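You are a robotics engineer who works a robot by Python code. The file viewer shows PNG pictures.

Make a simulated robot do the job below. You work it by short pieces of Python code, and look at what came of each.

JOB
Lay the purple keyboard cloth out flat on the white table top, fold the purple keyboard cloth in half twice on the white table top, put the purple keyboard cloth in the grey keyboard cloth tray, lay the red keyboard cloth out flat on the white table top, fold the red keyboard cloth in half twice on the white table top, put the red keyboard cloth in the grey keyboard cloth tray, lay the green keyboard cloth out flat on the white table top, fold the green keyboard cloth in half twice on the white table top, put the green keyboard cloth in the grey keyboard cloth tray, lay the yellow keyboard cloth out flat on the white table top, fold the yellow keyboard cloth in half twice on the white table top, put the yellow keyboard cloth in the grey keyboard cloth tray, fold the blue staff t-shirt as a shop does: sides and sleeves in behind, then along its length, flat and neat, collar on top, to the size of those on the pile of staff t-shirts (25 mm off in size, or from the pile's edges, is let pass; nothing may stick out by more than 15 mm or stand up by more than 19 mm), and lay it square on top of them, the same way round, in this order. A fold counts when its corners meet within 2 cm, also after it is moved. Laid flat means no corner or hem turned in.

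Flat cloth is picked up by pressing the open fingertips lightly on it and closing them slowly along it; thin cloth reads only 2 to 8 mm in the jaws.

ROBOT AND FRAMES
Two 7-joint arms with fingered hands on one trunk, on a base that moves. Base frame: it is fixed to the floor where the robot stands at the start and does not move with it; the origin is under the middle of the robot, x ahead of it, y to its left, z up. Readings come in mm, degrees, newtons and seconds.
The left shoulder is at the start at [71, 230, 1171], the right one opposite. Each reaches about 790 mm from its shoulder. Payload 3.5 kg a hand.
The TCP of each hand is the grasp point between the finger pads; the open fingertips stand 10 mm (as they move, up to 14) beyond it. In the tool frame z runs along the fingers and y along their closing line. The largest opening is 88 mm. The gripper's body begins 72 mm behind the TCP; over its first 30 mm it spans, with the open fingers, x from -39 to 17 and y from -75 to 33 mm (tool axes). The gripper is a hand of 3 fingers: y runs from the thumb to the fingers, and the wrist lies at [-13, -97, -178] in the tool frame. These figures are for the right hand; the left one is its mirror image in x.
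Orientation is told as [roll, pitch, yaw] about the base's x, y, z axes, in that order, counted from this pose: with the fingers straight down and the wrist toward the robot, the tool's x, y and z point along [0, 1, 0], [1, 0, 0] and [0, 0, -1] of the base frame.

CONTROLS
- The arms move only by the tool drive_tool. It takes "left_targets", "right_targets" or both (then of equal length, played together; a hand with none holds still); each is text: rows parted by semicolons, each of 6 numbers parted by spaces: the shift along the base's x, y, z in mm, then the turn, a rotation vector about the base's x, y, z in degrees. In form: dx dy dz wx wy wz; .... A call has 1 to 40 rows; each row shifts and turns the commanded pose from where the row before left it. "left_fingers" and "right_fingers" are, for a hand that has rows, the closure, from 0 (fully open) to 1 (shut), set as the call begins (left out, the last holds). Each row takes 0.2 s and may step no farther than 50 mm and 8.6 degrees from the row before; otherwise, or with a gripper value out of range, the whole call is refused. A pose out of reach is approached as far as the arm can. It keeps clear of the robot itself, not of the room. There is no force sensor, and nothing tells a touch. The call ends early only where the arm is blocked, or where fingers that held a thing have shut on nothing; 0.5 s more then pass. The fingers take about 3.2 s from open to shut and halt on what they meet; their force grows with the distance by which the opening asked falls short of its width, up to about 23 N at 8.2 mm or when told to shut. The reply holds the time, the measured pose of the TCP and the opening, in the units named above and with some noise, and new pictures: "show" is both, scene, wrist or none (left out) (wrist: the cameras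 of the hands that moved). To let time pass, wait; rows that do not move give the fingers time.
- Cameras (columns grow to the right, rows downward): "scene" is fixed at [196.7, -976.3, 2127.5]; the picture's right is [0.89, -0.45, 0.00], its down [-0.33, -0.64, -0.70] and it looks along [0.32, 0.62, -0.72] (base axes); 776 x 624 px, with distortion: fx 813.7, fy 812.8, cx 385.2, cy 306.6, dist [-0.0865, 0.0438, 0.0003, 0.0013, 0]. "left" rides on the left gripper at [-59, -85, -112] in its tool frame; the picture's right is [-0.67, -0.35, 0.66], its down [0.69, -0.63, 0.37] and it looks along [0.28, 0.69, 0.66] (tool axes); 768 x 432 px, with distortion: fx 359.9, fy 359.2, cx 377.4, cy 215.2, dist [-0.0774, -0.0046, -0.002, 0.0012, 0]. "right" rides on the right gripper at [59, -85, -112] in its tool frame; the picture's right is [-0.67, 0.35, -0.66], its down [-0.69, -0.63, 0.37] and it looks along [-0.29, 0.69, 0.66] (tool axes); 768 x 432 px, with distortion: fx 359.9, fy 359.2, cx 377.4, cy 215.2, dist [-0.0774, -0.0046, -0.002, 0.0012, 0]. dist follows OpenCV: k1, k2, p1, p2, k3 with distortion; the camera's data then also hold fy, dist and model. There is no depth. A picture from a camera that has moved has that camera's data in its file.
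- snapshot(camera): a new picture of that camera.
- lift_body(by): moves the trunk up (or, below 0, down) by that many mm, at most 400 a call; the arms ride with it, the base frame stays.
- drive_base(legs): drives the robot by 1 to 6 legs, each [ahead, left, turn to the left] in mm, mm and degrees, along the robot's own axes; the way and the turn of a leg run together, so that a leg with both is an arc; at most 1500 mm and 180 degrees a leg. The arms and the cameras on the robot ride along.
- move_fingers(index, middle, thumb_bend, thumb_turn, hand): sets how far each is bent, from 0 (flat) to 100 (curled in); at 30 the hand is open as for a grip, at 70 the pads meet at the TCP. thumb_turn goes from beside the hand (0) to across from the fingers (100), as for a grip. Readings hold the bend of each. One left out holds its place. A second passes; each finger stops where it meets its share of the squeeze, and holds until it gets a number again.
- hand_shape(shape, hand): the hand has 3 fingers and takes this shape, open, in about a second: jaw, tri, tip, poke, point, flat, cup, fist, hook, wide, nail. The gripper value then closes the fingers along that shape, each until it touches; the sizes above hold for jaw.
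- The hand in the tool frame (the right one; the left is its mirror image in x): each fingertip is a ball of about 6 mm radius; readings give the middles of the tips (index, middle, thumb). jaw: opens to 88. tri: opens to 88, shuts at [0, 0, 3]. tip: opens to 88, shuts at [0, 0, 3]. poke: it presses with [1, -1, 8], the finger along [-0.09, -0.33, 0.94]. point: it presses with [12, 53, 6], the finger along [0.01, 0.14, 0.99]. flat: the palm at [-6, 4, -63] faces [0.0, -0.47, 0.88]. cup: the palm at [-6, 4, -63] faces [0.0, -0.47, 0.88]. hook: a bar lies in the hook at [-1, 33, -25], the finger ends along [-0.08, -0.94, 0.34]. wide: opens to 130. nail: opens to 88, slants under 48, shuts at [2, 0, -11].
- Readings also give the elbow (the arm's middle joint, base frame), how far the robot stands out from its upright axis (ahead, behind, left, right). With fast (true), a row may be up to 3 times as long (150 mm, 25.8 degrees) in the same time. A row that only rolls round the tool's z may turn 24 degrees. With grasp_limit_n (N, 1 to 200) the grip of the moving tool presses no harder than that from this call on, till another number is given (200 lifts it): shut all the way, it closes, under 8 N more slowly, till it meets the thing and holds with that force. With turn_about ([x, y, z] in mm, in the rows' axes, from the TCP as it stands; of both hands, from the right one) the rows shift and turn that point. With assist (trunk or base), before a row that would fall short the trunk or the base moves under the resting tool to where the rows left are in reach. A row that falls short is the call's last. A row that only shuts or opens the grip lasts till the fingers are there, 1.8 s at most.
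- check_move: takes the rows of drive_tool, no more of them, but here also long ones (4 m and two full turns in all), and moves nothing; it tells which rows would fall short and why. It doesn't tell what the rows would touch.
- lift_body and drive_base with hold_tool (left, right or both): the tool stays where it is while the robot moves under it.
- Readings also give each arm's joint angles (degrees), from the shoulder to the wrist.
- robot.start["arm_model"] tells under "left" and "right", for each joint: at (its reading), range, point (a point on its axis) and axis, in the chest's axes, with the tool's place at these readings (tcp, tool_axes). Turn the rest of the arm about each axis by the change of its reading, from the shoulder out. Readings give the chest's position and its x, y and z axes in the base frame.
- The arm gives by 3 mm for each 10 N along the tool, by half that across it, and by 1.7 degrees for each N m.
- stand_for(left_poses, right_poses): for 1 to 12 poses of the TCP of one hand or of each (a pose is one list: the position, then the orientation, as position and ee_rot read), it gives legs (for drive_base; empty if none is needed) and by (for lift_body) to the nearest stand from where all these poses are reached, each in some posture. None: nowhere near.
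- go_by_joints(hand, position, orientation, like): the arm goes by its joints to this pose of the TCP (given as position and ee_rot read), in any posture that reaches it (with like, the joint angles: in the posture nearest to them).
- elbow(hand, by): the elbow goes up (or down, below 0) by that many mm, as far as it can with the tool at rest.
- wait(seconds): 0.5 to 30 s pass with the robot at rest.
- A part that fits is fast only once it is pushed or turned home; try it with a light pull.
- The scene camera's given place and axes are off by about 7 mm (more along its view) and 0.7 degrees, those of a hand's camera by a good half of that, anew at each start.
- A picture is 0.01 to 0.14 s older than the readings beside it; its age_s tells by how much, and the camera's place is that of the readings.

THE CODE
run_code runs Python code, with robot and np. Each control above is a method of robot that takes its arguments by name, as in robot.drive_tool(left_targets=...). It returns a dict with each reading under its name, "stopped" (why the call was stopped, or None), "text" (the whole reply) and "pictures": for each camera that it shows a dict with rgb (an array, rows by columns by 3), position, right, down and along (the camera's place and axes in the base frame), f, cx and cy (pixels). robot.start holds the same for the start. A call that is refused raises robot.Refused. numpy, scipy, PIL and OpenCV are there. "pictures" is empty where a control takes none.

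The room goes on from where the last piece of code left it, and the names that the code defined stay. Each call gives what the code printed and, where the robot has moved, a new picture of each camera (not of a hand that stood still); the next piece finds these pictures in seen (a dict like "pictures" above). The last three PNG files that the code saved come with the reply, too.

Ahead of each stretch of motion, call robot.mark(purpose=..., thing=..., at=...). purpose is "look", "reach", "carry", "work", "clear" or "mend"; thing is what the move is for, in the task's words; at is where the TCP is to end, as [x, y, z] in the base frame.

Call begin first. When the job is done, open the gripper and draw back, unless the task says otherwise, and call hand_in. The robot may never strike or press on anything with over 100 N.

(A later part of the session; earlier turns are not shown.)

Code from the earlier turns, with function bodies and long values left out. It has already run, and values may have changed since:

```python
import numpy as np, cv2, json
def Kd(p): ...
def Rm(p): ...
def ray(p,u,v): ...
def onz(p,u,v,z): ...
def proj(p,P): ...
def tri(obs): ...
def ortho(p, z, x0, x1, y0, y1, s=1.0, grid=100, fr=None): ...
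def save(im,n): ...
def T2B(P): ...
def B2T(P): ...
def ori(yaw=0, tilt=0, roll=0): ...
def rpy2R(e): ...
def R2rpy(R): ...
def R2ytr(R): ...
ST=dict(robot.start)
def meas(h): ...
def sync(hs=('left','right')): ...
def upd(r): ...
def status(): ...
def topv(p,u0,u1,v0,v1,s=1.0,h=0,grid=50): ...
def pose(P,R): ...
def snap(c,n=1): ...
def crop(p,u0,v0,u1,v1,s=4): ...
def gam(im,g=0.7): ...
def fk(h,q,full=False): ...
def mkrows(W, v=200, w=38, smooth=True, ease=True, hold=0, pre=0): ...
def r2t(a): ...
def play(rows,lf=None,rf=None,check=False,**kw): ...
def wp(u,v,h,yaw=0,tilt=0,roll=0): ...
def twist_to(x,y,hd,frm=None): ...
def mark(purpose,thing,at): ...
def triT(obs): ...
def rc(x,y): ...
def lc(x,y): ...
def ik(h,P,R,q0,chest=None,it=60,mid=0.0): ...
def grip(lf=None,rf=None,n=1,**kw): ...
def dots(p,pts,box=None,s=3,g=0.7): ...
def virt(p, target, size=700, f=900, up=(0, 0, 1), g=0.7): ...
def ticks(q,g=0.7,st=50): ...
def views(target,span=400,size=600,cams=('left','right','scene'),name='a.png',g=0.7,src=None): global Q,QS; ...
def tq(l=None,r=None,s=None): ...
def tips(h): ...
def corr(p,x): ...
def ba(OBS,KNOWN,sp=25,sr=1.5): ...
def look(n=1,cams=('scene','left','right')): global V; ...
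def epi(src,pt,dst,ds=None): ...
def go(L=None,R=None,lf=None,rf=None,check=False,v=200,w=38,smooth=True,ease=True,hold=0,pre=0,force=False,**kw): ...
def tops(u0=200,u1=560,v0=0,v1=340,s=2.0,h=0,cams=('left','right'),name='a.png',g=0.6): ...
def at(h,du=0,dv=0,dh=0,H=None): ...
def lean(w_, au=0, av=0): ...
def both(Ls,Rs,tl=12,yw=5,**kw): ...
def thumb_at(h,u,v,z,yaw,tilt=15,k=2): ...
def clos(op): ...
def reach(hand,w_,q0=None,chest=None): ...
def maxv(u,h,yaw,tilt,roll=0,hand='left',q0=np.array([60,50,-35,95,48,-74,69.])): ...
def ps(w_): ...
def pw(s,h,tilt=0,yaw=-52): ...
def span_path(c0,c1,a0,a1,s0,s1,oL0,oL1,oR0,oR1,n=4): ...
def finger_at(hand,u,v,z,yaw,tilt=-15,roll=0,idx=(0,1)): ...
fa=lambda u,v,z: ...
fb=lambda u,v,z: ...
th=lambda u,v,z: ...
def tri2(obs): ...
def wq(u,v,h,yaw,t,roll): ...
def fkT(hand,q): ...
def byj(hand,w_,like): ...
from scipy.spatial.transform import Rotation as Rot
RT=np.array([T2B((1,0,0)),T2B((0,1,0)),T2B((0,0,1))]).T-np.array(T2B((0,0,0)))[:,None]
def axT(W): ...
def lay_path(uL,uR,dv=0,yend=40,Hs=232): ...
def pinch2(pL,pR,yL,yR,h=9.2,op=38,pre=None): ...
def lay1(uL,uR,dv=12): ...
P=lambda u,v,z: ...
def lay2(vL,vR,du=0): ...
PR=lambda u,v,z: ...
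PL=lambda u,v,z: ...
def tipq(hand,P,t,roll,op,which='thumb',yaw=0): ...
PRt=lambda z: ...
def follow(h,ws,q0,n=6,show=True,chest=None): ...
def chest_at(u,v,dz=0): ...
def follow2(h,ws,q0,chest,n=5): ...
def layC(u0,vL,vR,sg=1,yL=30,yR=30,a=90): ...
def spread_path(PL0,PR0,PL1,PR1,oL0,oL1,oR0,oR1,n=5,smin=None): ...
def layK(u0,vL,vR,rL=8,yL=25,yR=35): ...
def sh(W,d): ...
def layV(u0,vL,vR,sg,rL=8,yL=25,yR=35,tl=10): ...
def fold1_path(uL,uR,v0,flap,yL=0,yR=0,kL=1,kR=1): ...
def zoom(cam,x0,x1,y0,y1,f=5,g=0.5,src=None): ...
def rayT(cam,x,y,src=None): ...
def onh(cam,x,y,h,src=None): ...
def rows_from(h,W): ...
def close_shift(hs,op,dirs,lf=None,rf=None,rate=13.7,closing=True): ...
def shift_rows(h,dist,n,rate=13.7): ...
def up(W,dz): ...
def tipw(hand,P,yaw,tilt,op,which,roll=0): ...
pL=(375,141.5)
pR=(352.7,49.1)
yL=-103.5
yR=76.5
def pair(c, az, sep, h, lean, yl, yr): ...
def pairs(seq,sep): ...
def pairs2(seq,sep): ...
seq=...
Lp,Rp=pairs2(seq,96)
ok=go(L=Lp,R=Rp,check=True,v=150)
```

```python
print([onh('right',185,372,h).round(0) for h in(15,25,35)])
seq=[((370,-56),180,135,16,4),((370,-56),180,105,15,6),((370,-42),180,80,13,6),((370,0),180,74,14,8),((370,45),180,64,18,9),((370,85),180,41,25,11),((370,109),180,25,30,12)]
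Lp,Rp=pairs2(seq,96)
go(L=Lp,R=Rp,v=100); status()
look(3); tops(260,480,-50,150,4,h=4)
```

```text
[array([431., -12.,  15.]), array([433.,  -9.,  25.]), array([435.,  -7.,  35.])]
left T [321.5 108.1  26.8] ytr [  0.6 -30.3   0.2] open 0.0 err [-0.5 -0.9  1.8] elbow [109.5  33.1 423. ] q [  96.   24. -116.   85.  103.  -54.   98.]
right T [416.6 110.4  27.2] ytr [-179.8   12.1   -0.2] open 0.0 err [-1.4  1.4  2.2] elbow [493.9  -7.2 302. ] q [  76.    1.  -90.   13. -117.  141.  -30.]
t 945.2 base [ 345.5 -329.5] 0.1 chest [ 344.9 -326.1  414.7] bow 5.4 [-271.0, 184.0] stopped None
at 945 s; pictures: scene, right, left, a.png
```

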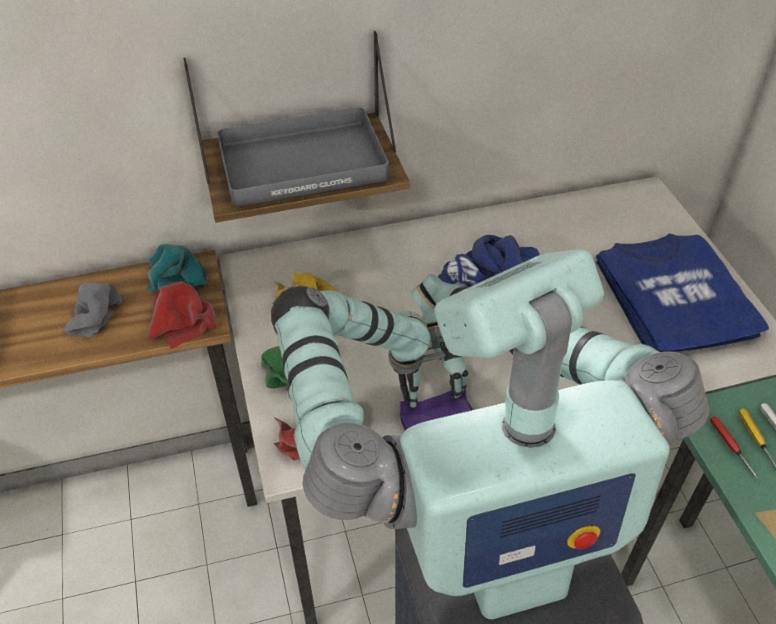

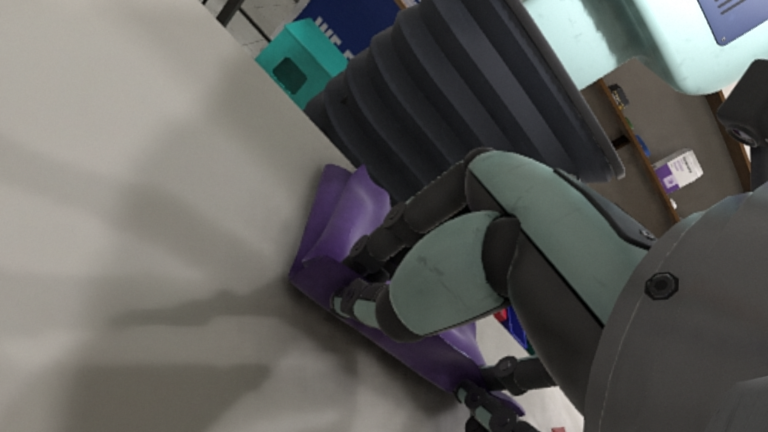

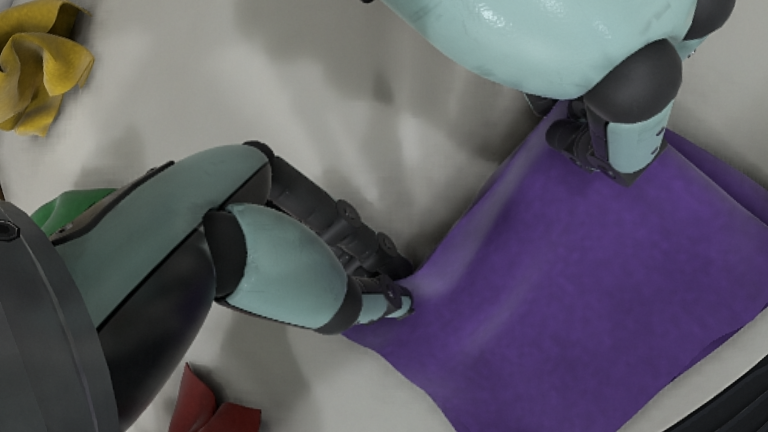

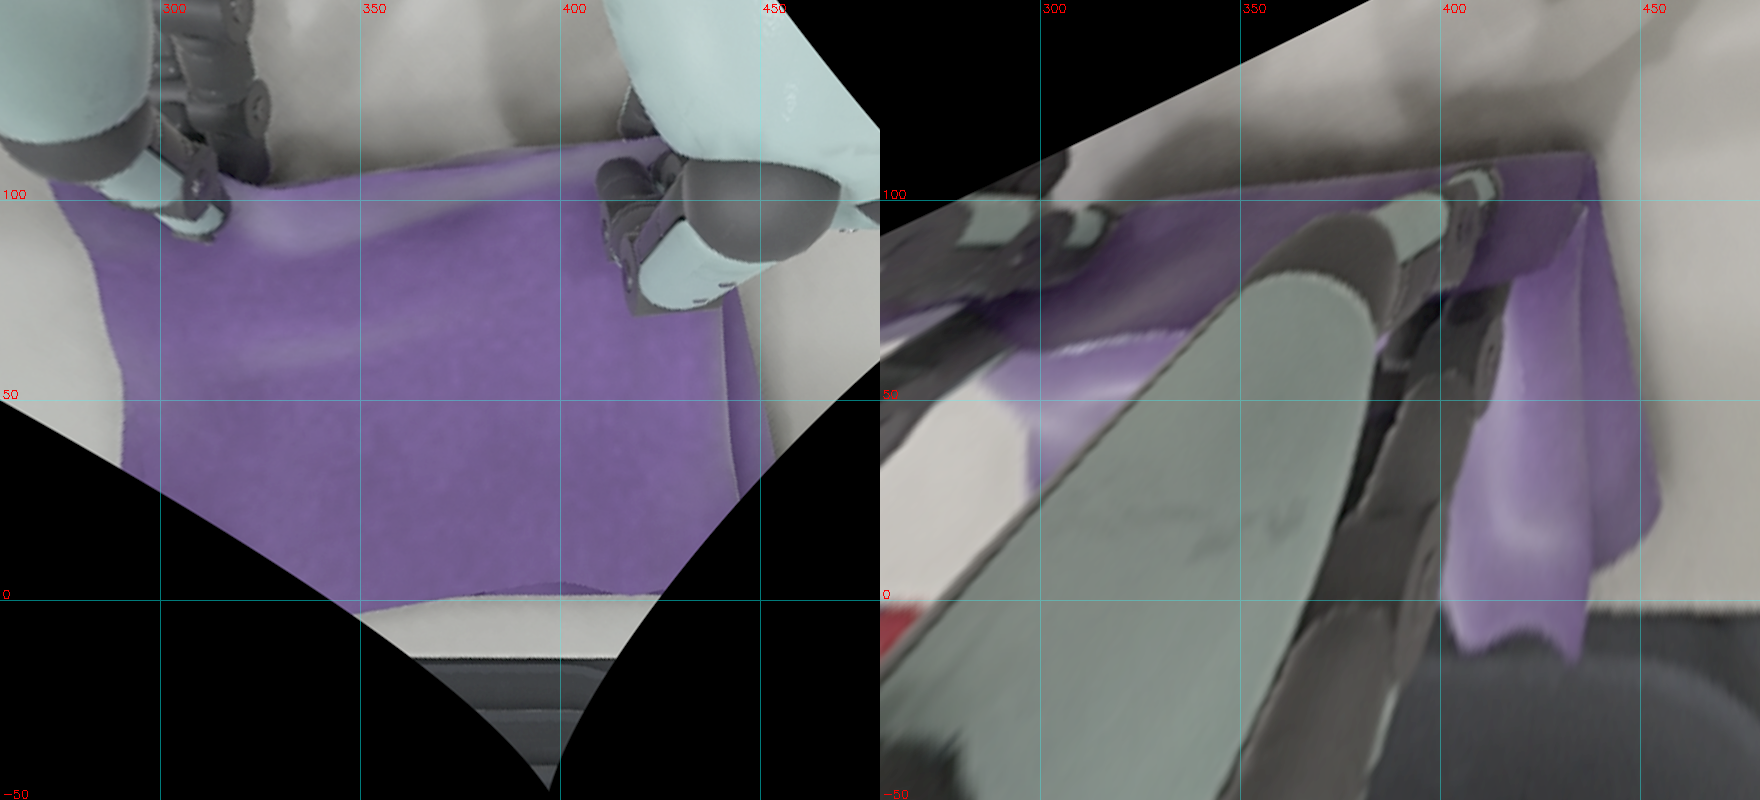

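```python
mark('clear','purple keyboard cloth',(322,130,70))
go(L=[at('left',0,0,0)],R=[at('right',0,0,0)],lf=clos(28),rf=clos(28),hold=4)
go(L=[wp(322,124,36,0,-30),wp(318,128,62,0,-26),wp(290,60,105,-15,-18)],R=[wp(418,117,38,180,10),wp(422,120,64,178,6),wp(470,50,105,130,0)],v=110,w=42)
look(4); tops(260,480,-50,150,4,h=4); status()
```

```text
left T [291.   60.1 106.5] ytr [-14.9 -18.   -0.2] open 29.7 err [1.  0.1 1.5] elbow [ 59.3  19.5 505. ] q [ 108.   37. -118.  117.   76.  -54.  115.]
right T [471.9  50.8 105.1] ytr [130.2   0.1   0. ] open 29.0 err [1.9 0.8 0.1] elbow [751.6 -71.8 269. ] q [  47.   45.  -46.  101. -116.  105.   71.]
t 950.7 base [ 345.5 -329.6] 0.1 chest [ 346.1 -326.7  415.3] bow 5.4 [-271.0, 184.0] stopped None
at 951 s; pictures: scene, right, left, a.png
```

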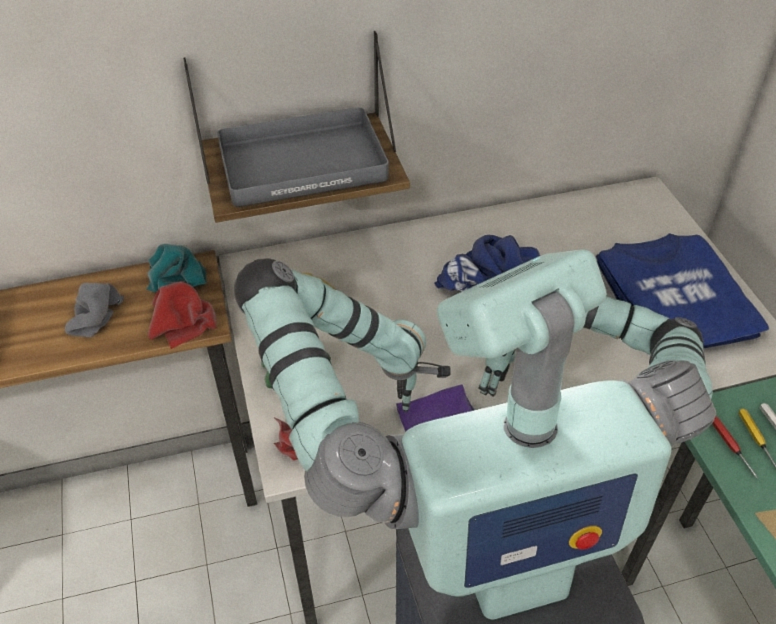

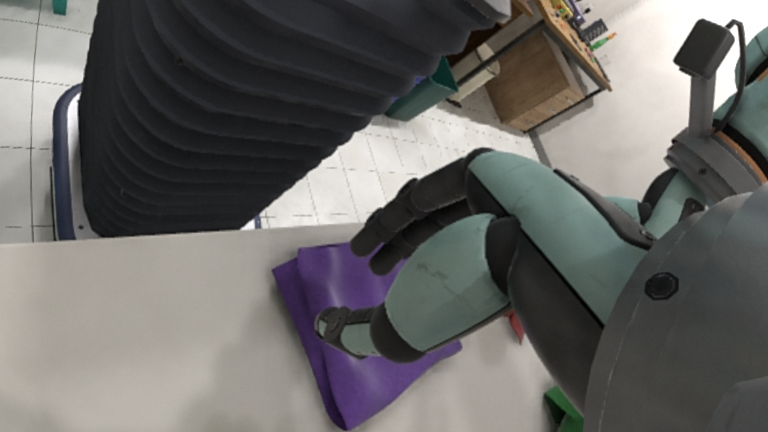

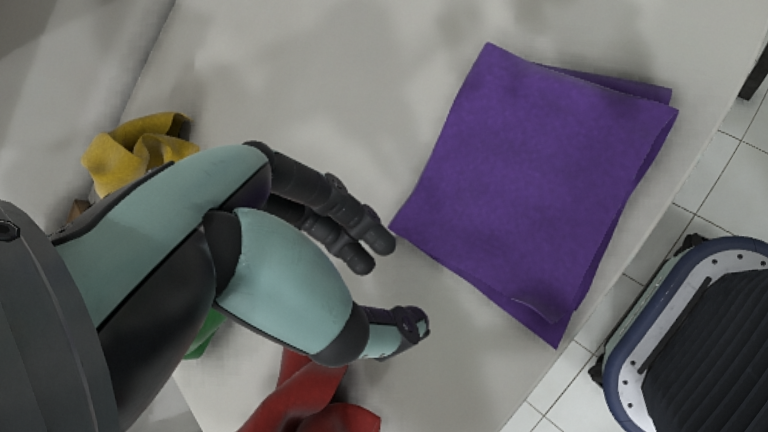

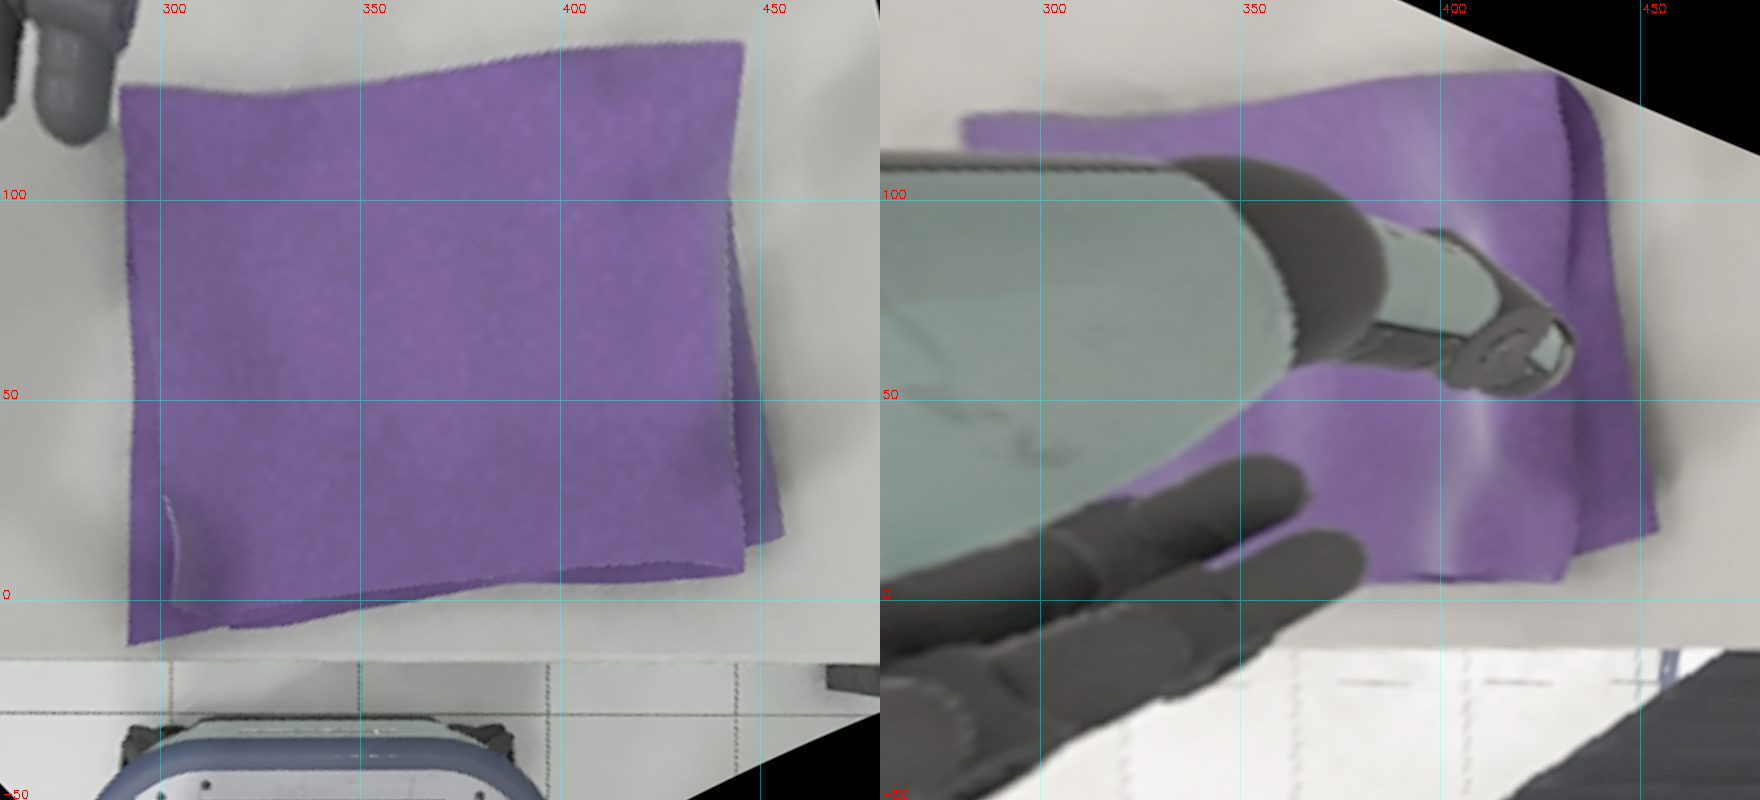

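```python
look(10)
save(np.hstack([zoom('left',490,620,240,370,8,0.5),zoom('left',590,700,70,200,8,0.5)]),'a.png')
```

```text
at 951 s; pictures: a.png
```

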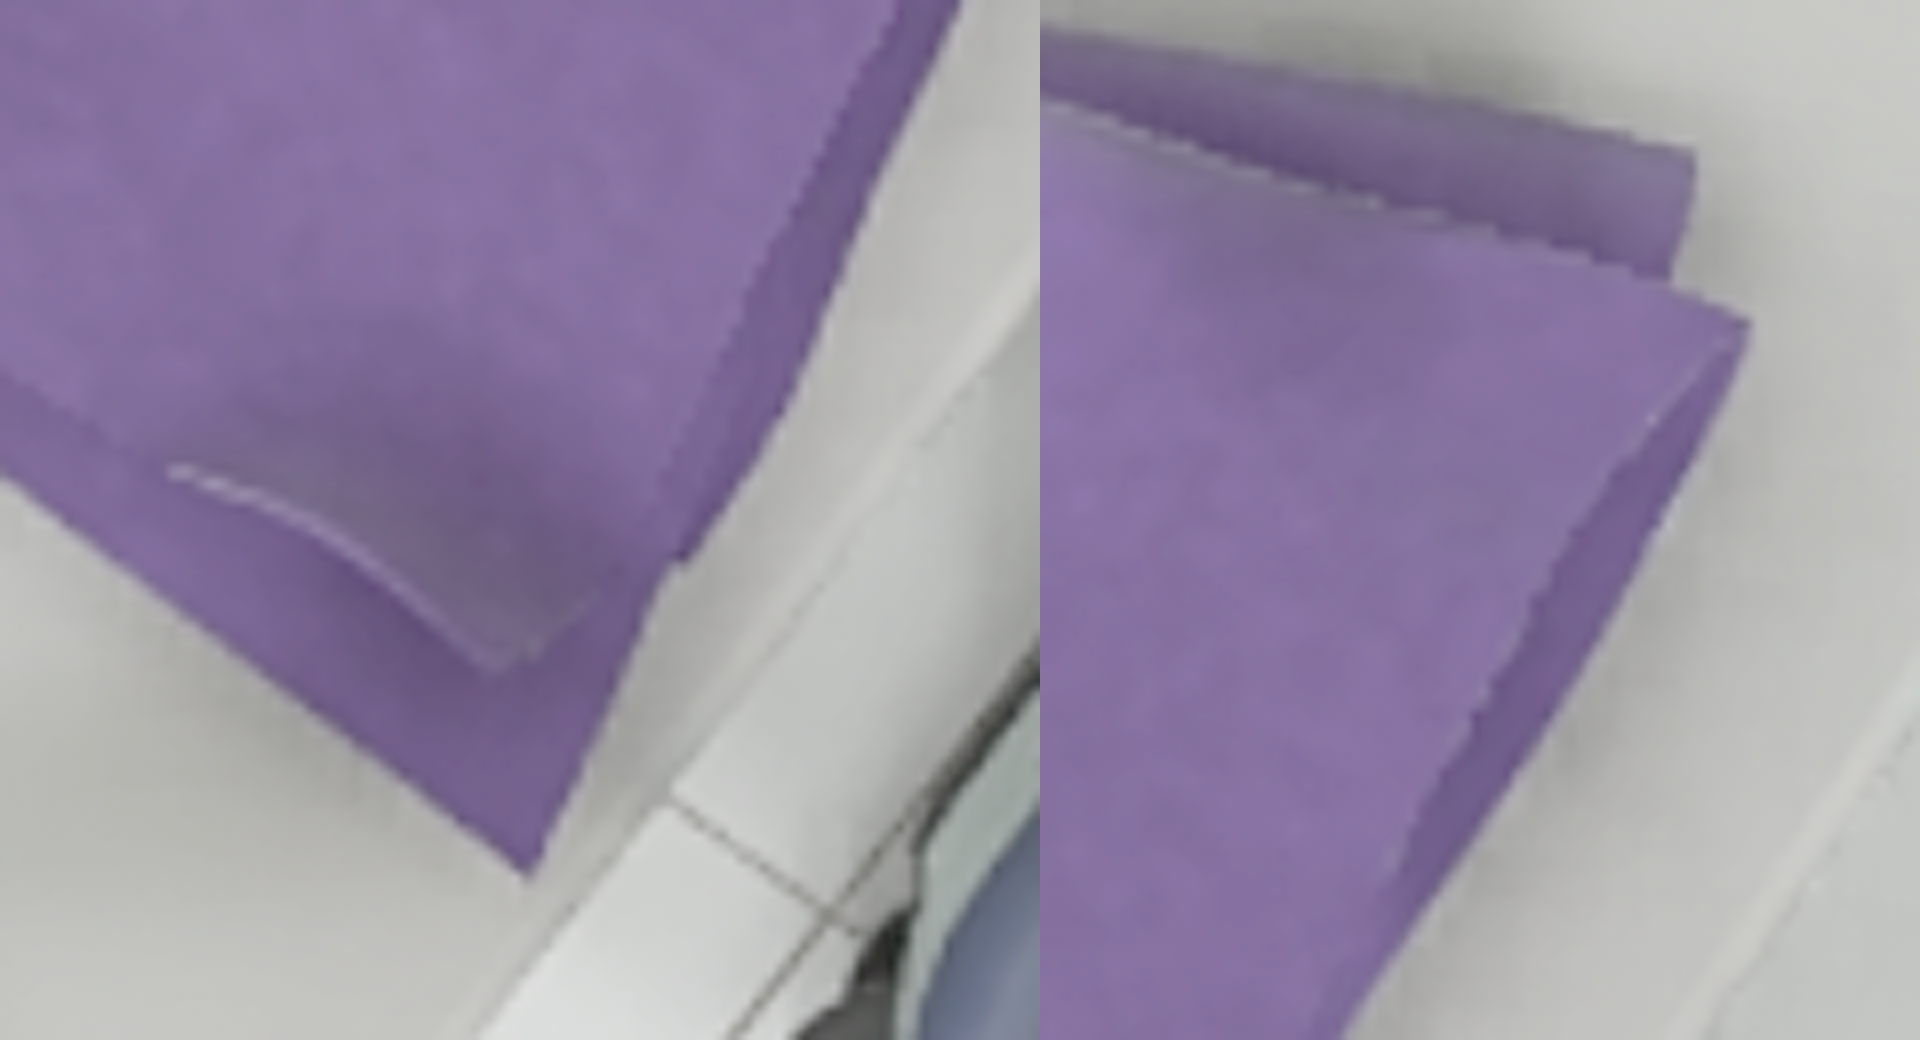

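```python
Wr=tipw('right',(450.5,22,6.6),20,28,14,'thumb')
print(go(R=[wp(470,30,90,75,12),up(Wr,40),Wr],check=True))
follow('right',[wp(470,30,90,75,12),up(Wr,40),Wr,tipq('right',(425,-22,-28),62,38,40)],np.array(ST['right_joint angles']))
Wl=tipw('left',(420,86,9.3),-10,-25,14,'fingers')
print(go(L=[up(Wl,40),Wl],check=True))
follow('left',[up(Wl,40),Wl,wp(330,20,60,0,20,-20),tipq('left',(315,-22,-28),62,-38,40)],np.array(ST['left_joint angles']));
```

```text
17 rows: every row is in reach
True
[  13.   40.  -21.  121. -133.   78.  122.] 0.0
[ -28.  -21.  -10.  127. -162.   53.  115.] 32.8
[ -27.  -21.   -8.  120. -162.   45.  112.] 1.9
[-24.  -7.  -6.  89. -64.  61.  36.] 0.1
6 rows: every row is in reach
True
[ 102.   11. -113.   84.  100.  -57.  103.] 0.1
[  97.    8. -115.   79.   97.  -55.  102.] 0.1
[  67.   33. -111.  126.   21. -110.  170.] 0.4
[ 18.  33. -85.  88. -85. -80. 170.] 16.8
at 951 s; pictures: scene
```

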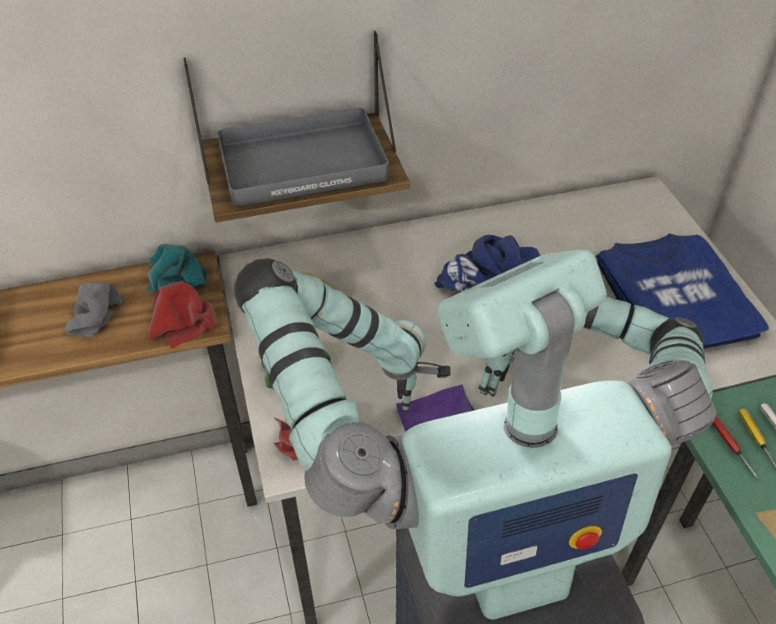

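```python
mark('mend','purple keyboard cloth',(450,22,10))
Wr=tipw('right',(450,22.5,6.6),25,28,14,'thumb')
go(L=[wp(340,70,90,-12,-22),wp(400,80,62,-10,-25),up(Wl,14),Wl],R=[wp(468,32,88,80,12),up(Wr,38),up(Wr,13),Wr],lf=clos(14),rf=clos(14),v=120,w=42)
print(tips('left'),tips('right')); status()
look(3); tops(260,480,-50,150,4,h=4)
```

```text
[[427.4  84.7  10. ]
 [413.6  87.2  10.1]
 [418.   63.7  21.3]] [[437.6  42.7  18.3]
 [450.1  48.6  19. ]
 [451.5  24.4   8.6]]
left T [420.5  75.6  18.5] ytr [-10.2 -25.   -0.3] open 14.7 err [0.4 0.4 0.6] elbow [188.3  23.  408. ] q [  97.    8. -115.   79.   97.  -54.  102.]
right T [447.6  33.1  15.8] ytr [25.  28.2  0.1] open 14.8 err [2.2 0.8 0.9] elbow [ 791.7 -137.   246. ] q [ 36.  53. -89. 122. -21. -70. 118.]
t 956.6 base [ 345.5 -329.5] 0.1 chest [ 346.9 -327.6  415.5] bow 5.3 [-271.0, 184.0] stopped None
at 957 s; pictures: scene, right, left, a.png
```

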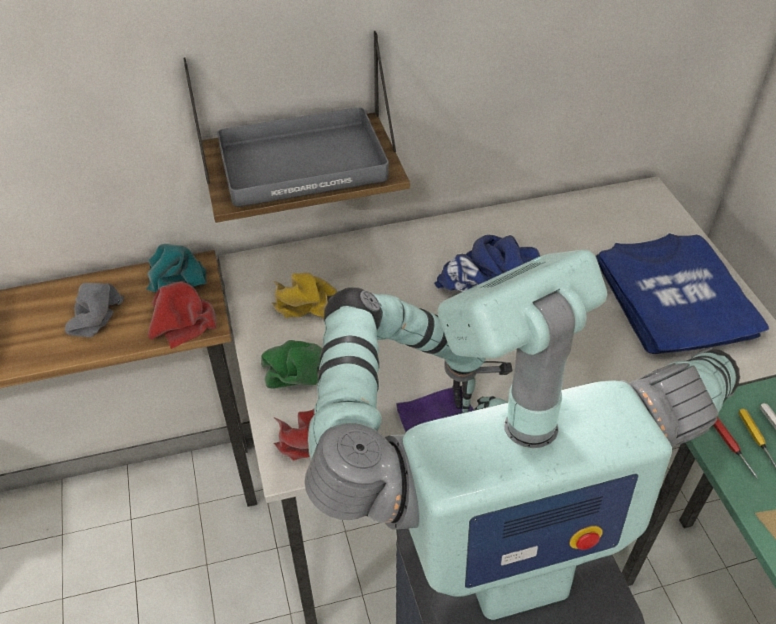

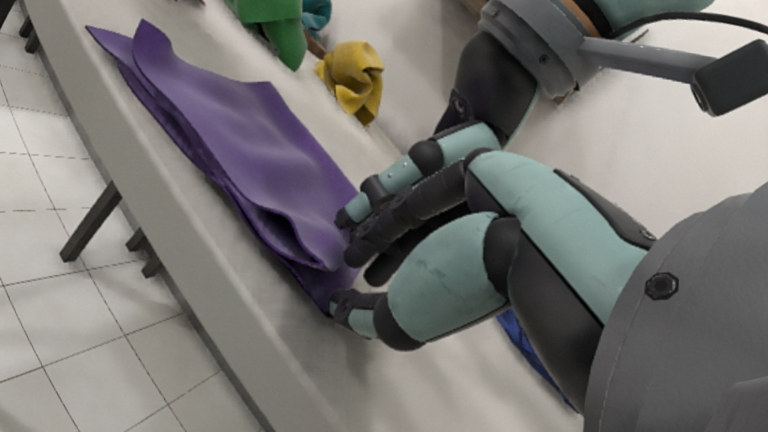

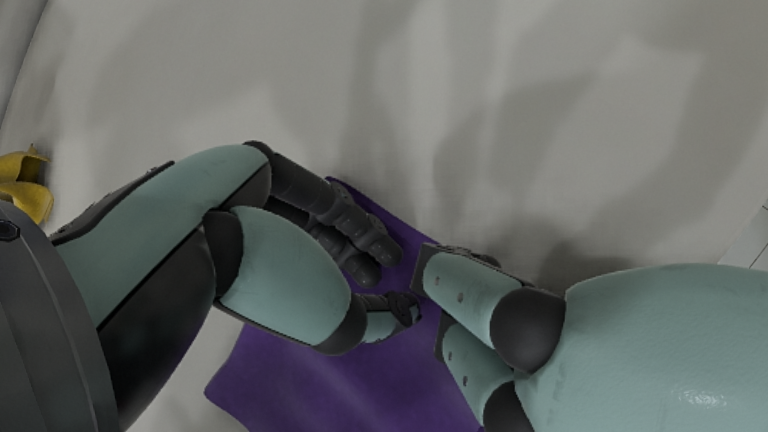

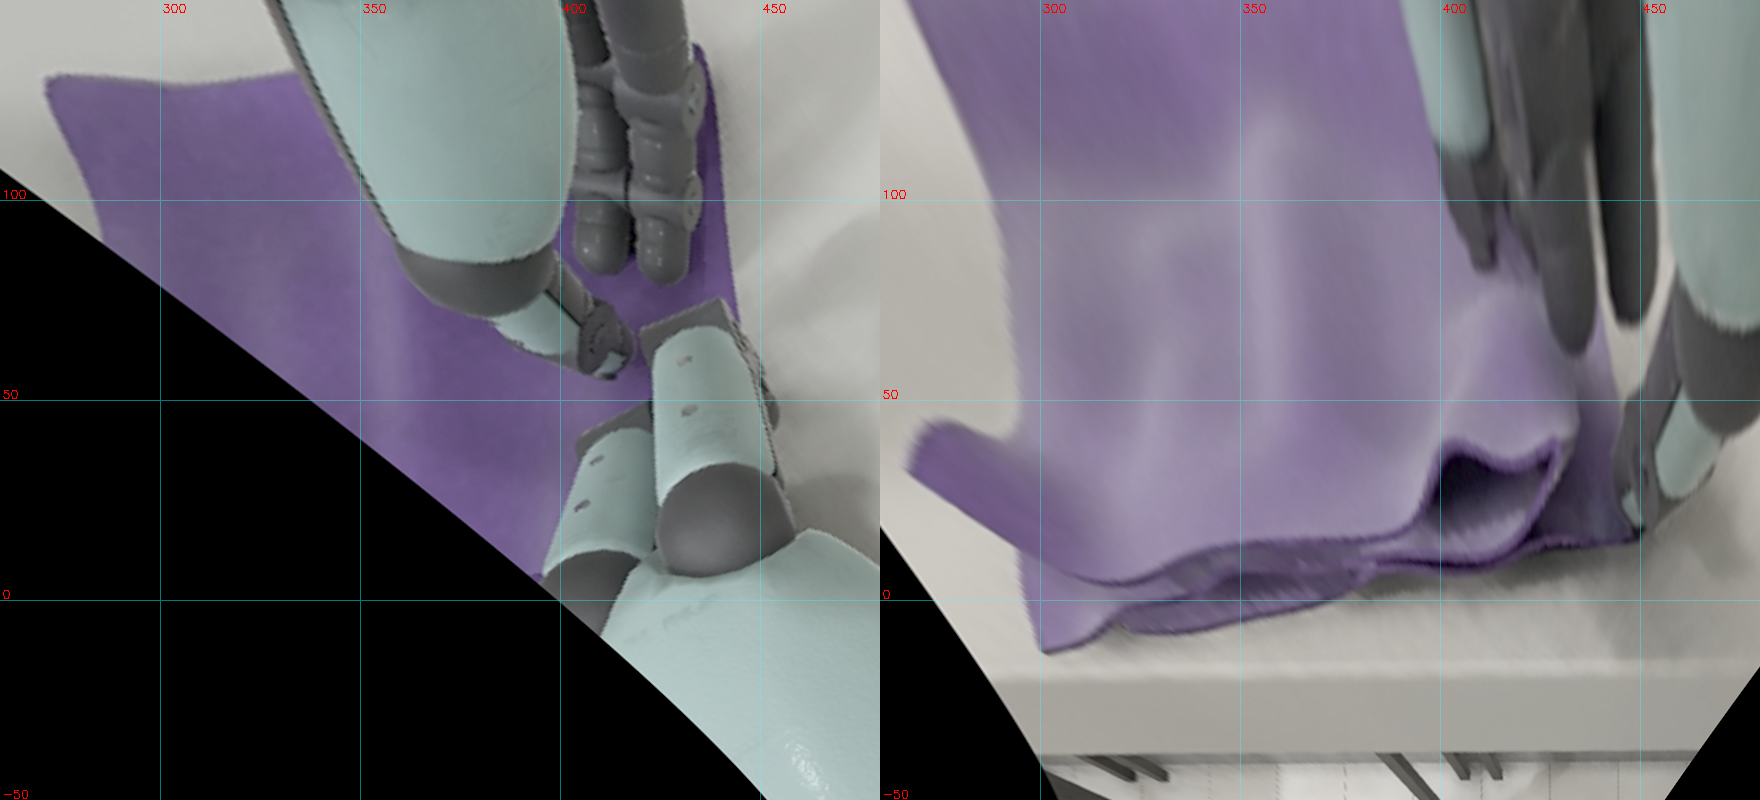

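```python
go(L=[at('left',3,16,0)],v=25)
look(3); tops(260,480,-50,150,4,h=4); print(tips('left'),tips('right'))
```

```text
[[430.4 101.   10.4]
 [416.6 103.5  10.5]
 [421.   80.   21.7]] [[437.5  42.8  19.4]
 [449.9  48.7  20.1]
 [451.9  24.7   8. ]]
at 958 s; pictures: scene, left, a.png
```

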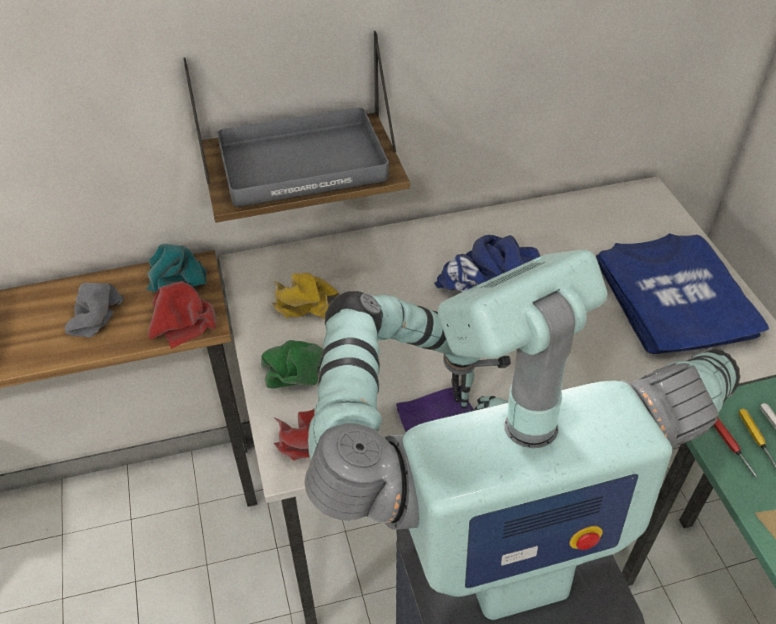

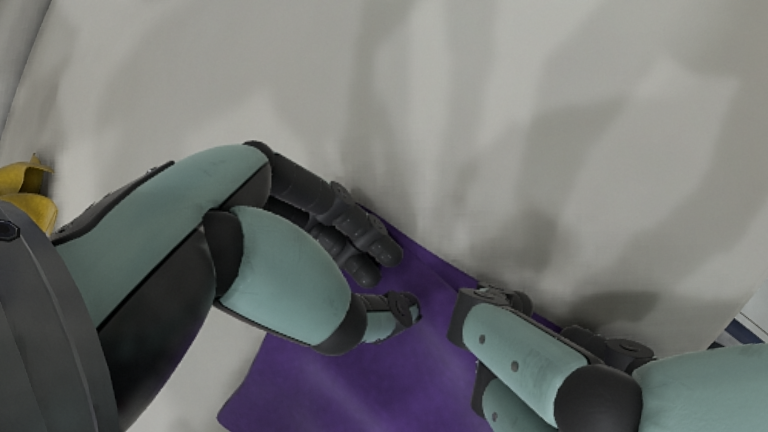

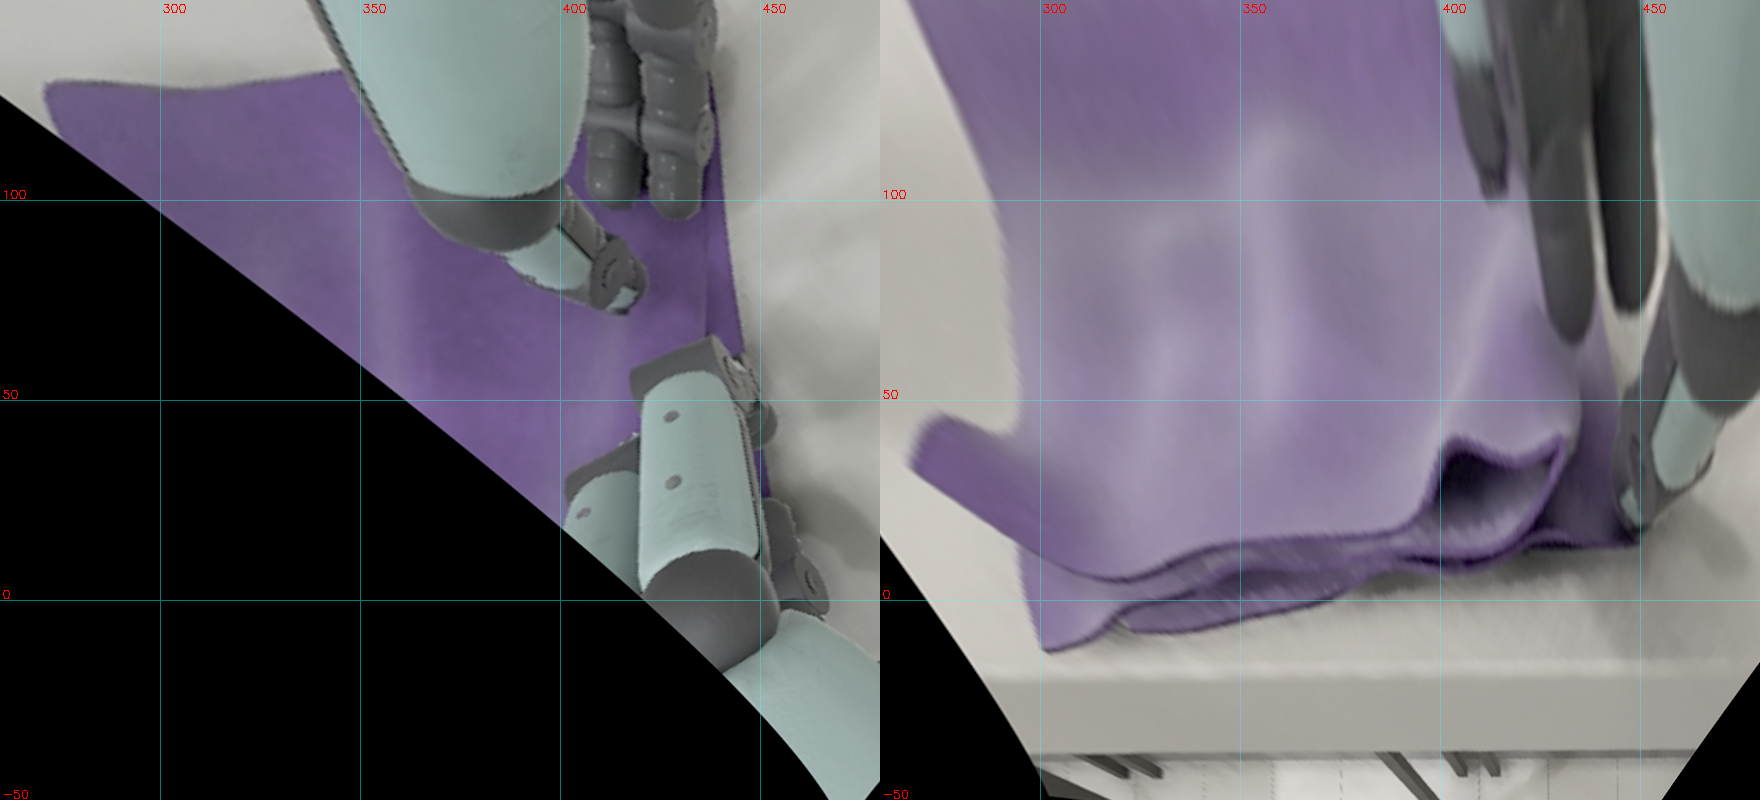

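```python
Wl2=tipw('left',(295.5,6,6.2),-40,32,14,'thumb')
mark('mend','purple keyboard cloth',Wl2)
go(L=[at('left',0,0,18),wp(360,60,62,-20,0),up(Wl2,40),up(Wl2,12),Wl2],v=130,w=42); print(tips('left')); status()
look(2); tops(260,480,-50,150,4,h=4)
```

```text
[[314.6  20.9  20.3]
 [303.8  29.8  20.4]
 [296.5   7.8   7.7]]
left T [302.5  14.5  16.4] ytr [-39.8  31.9  -0.4] open 14.5 err [0.4 0.6 1.1] elbow [-25.6 -28.9 301. ] q [  65.   41. -121.  118.  -23.  -80.  143.]
right T [447.1  32.9  17.4] ytr [25.  28.2  0. ] open 14.3 err [1.7 0.6 2.5] elbow [ 792.5 -135.8  246. ] q [ 37.  53. -89. 123. -20. -70. 118.]
t 961.5 base [ 345.5 -329.5] 0.1 chest [ 345.8 -328.5  414.8] bow 5.3 [-271.0, 184.0] stopped None
at 962 s; pictures: scene, left, a.png
```

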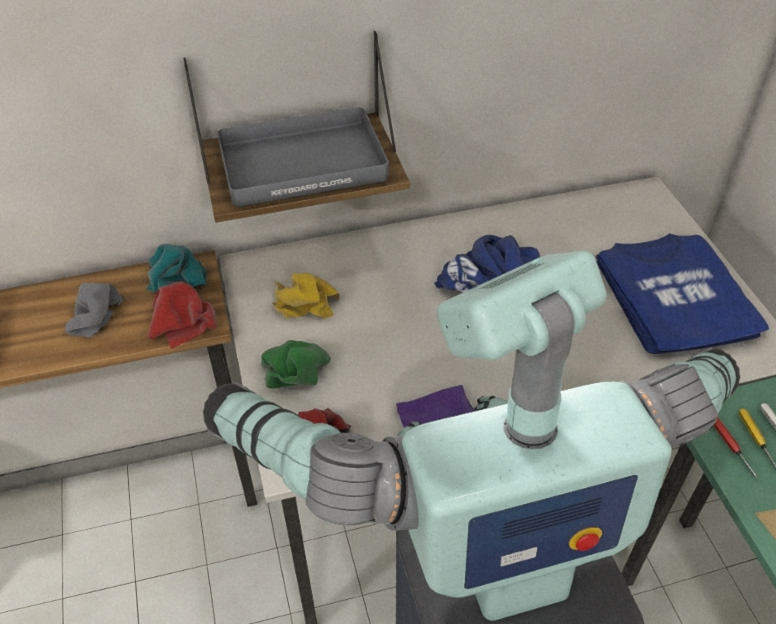

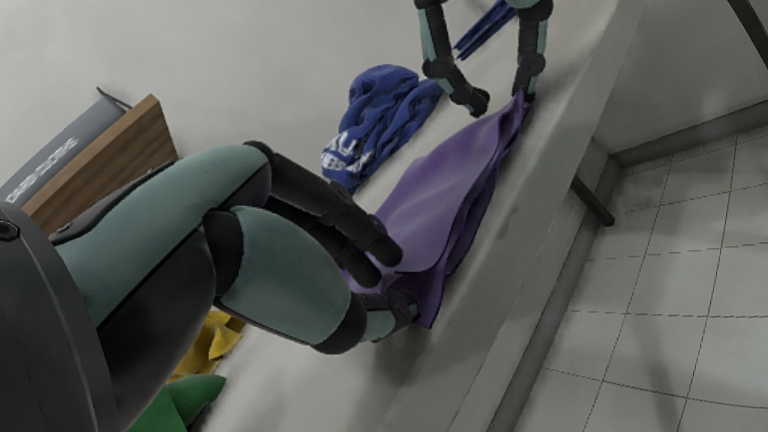

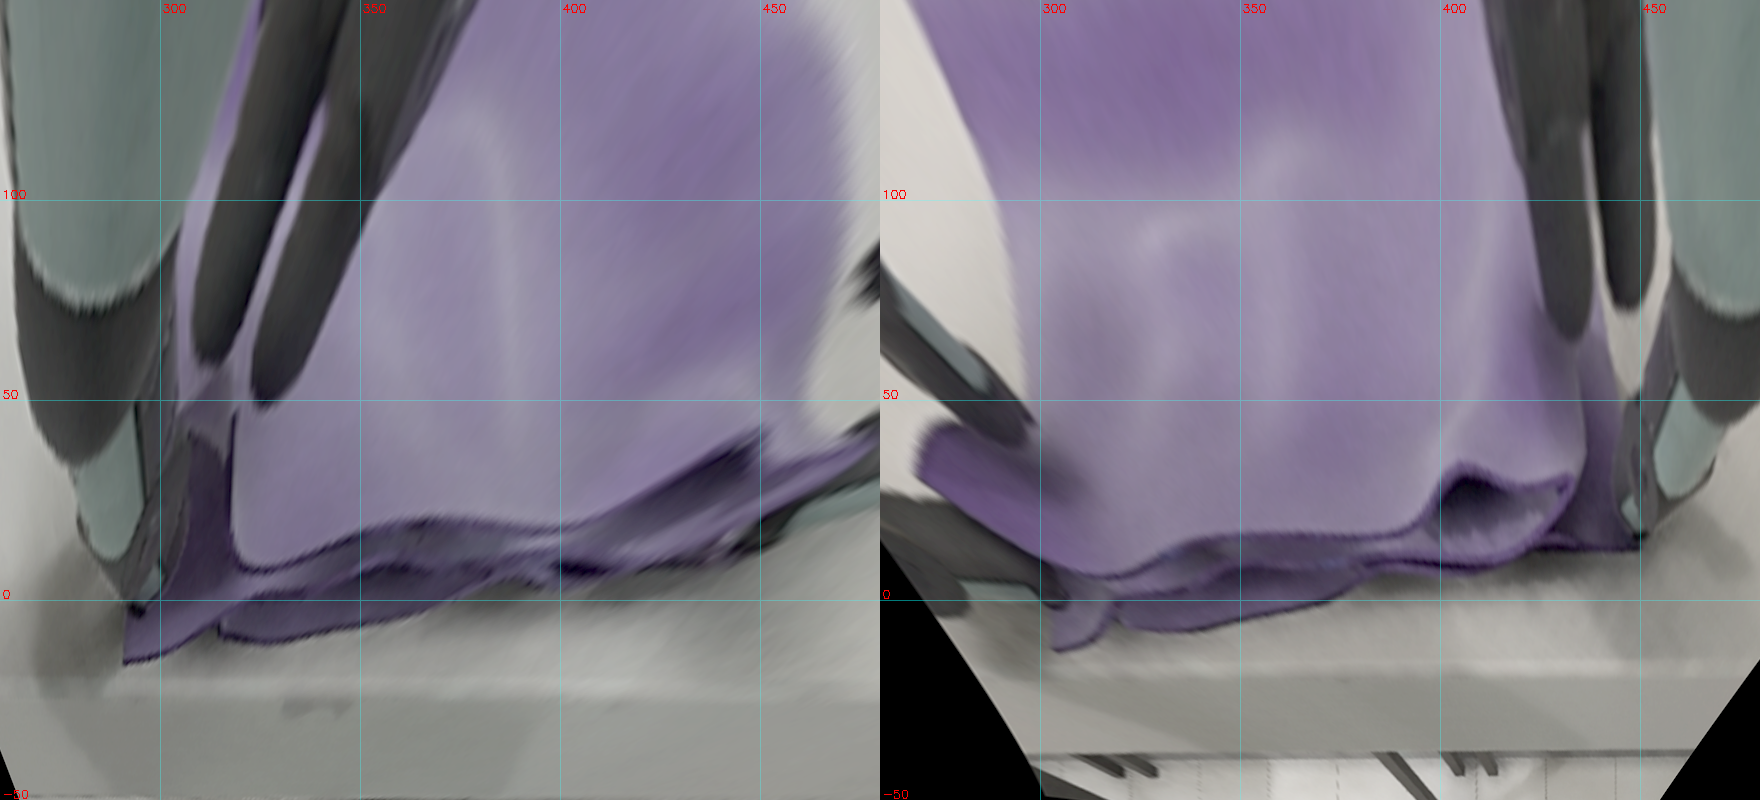

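```python
go(L=[at('left',15,3,0)],v=20)
look(3); tops(260,480,-50,150,4,h=4); print(tips('left'),tips('right'))
```

```text
[[329.1  23.7  21.3]
 [318.3  32.7  21.4]
 [309.5   9.7   7.5]] [[437.2  42.   19.9]
 [449.7  48.   20.6]
 [451.8  22.5   8.2]]
at 963 s; pictures: scene, left, a.png
```

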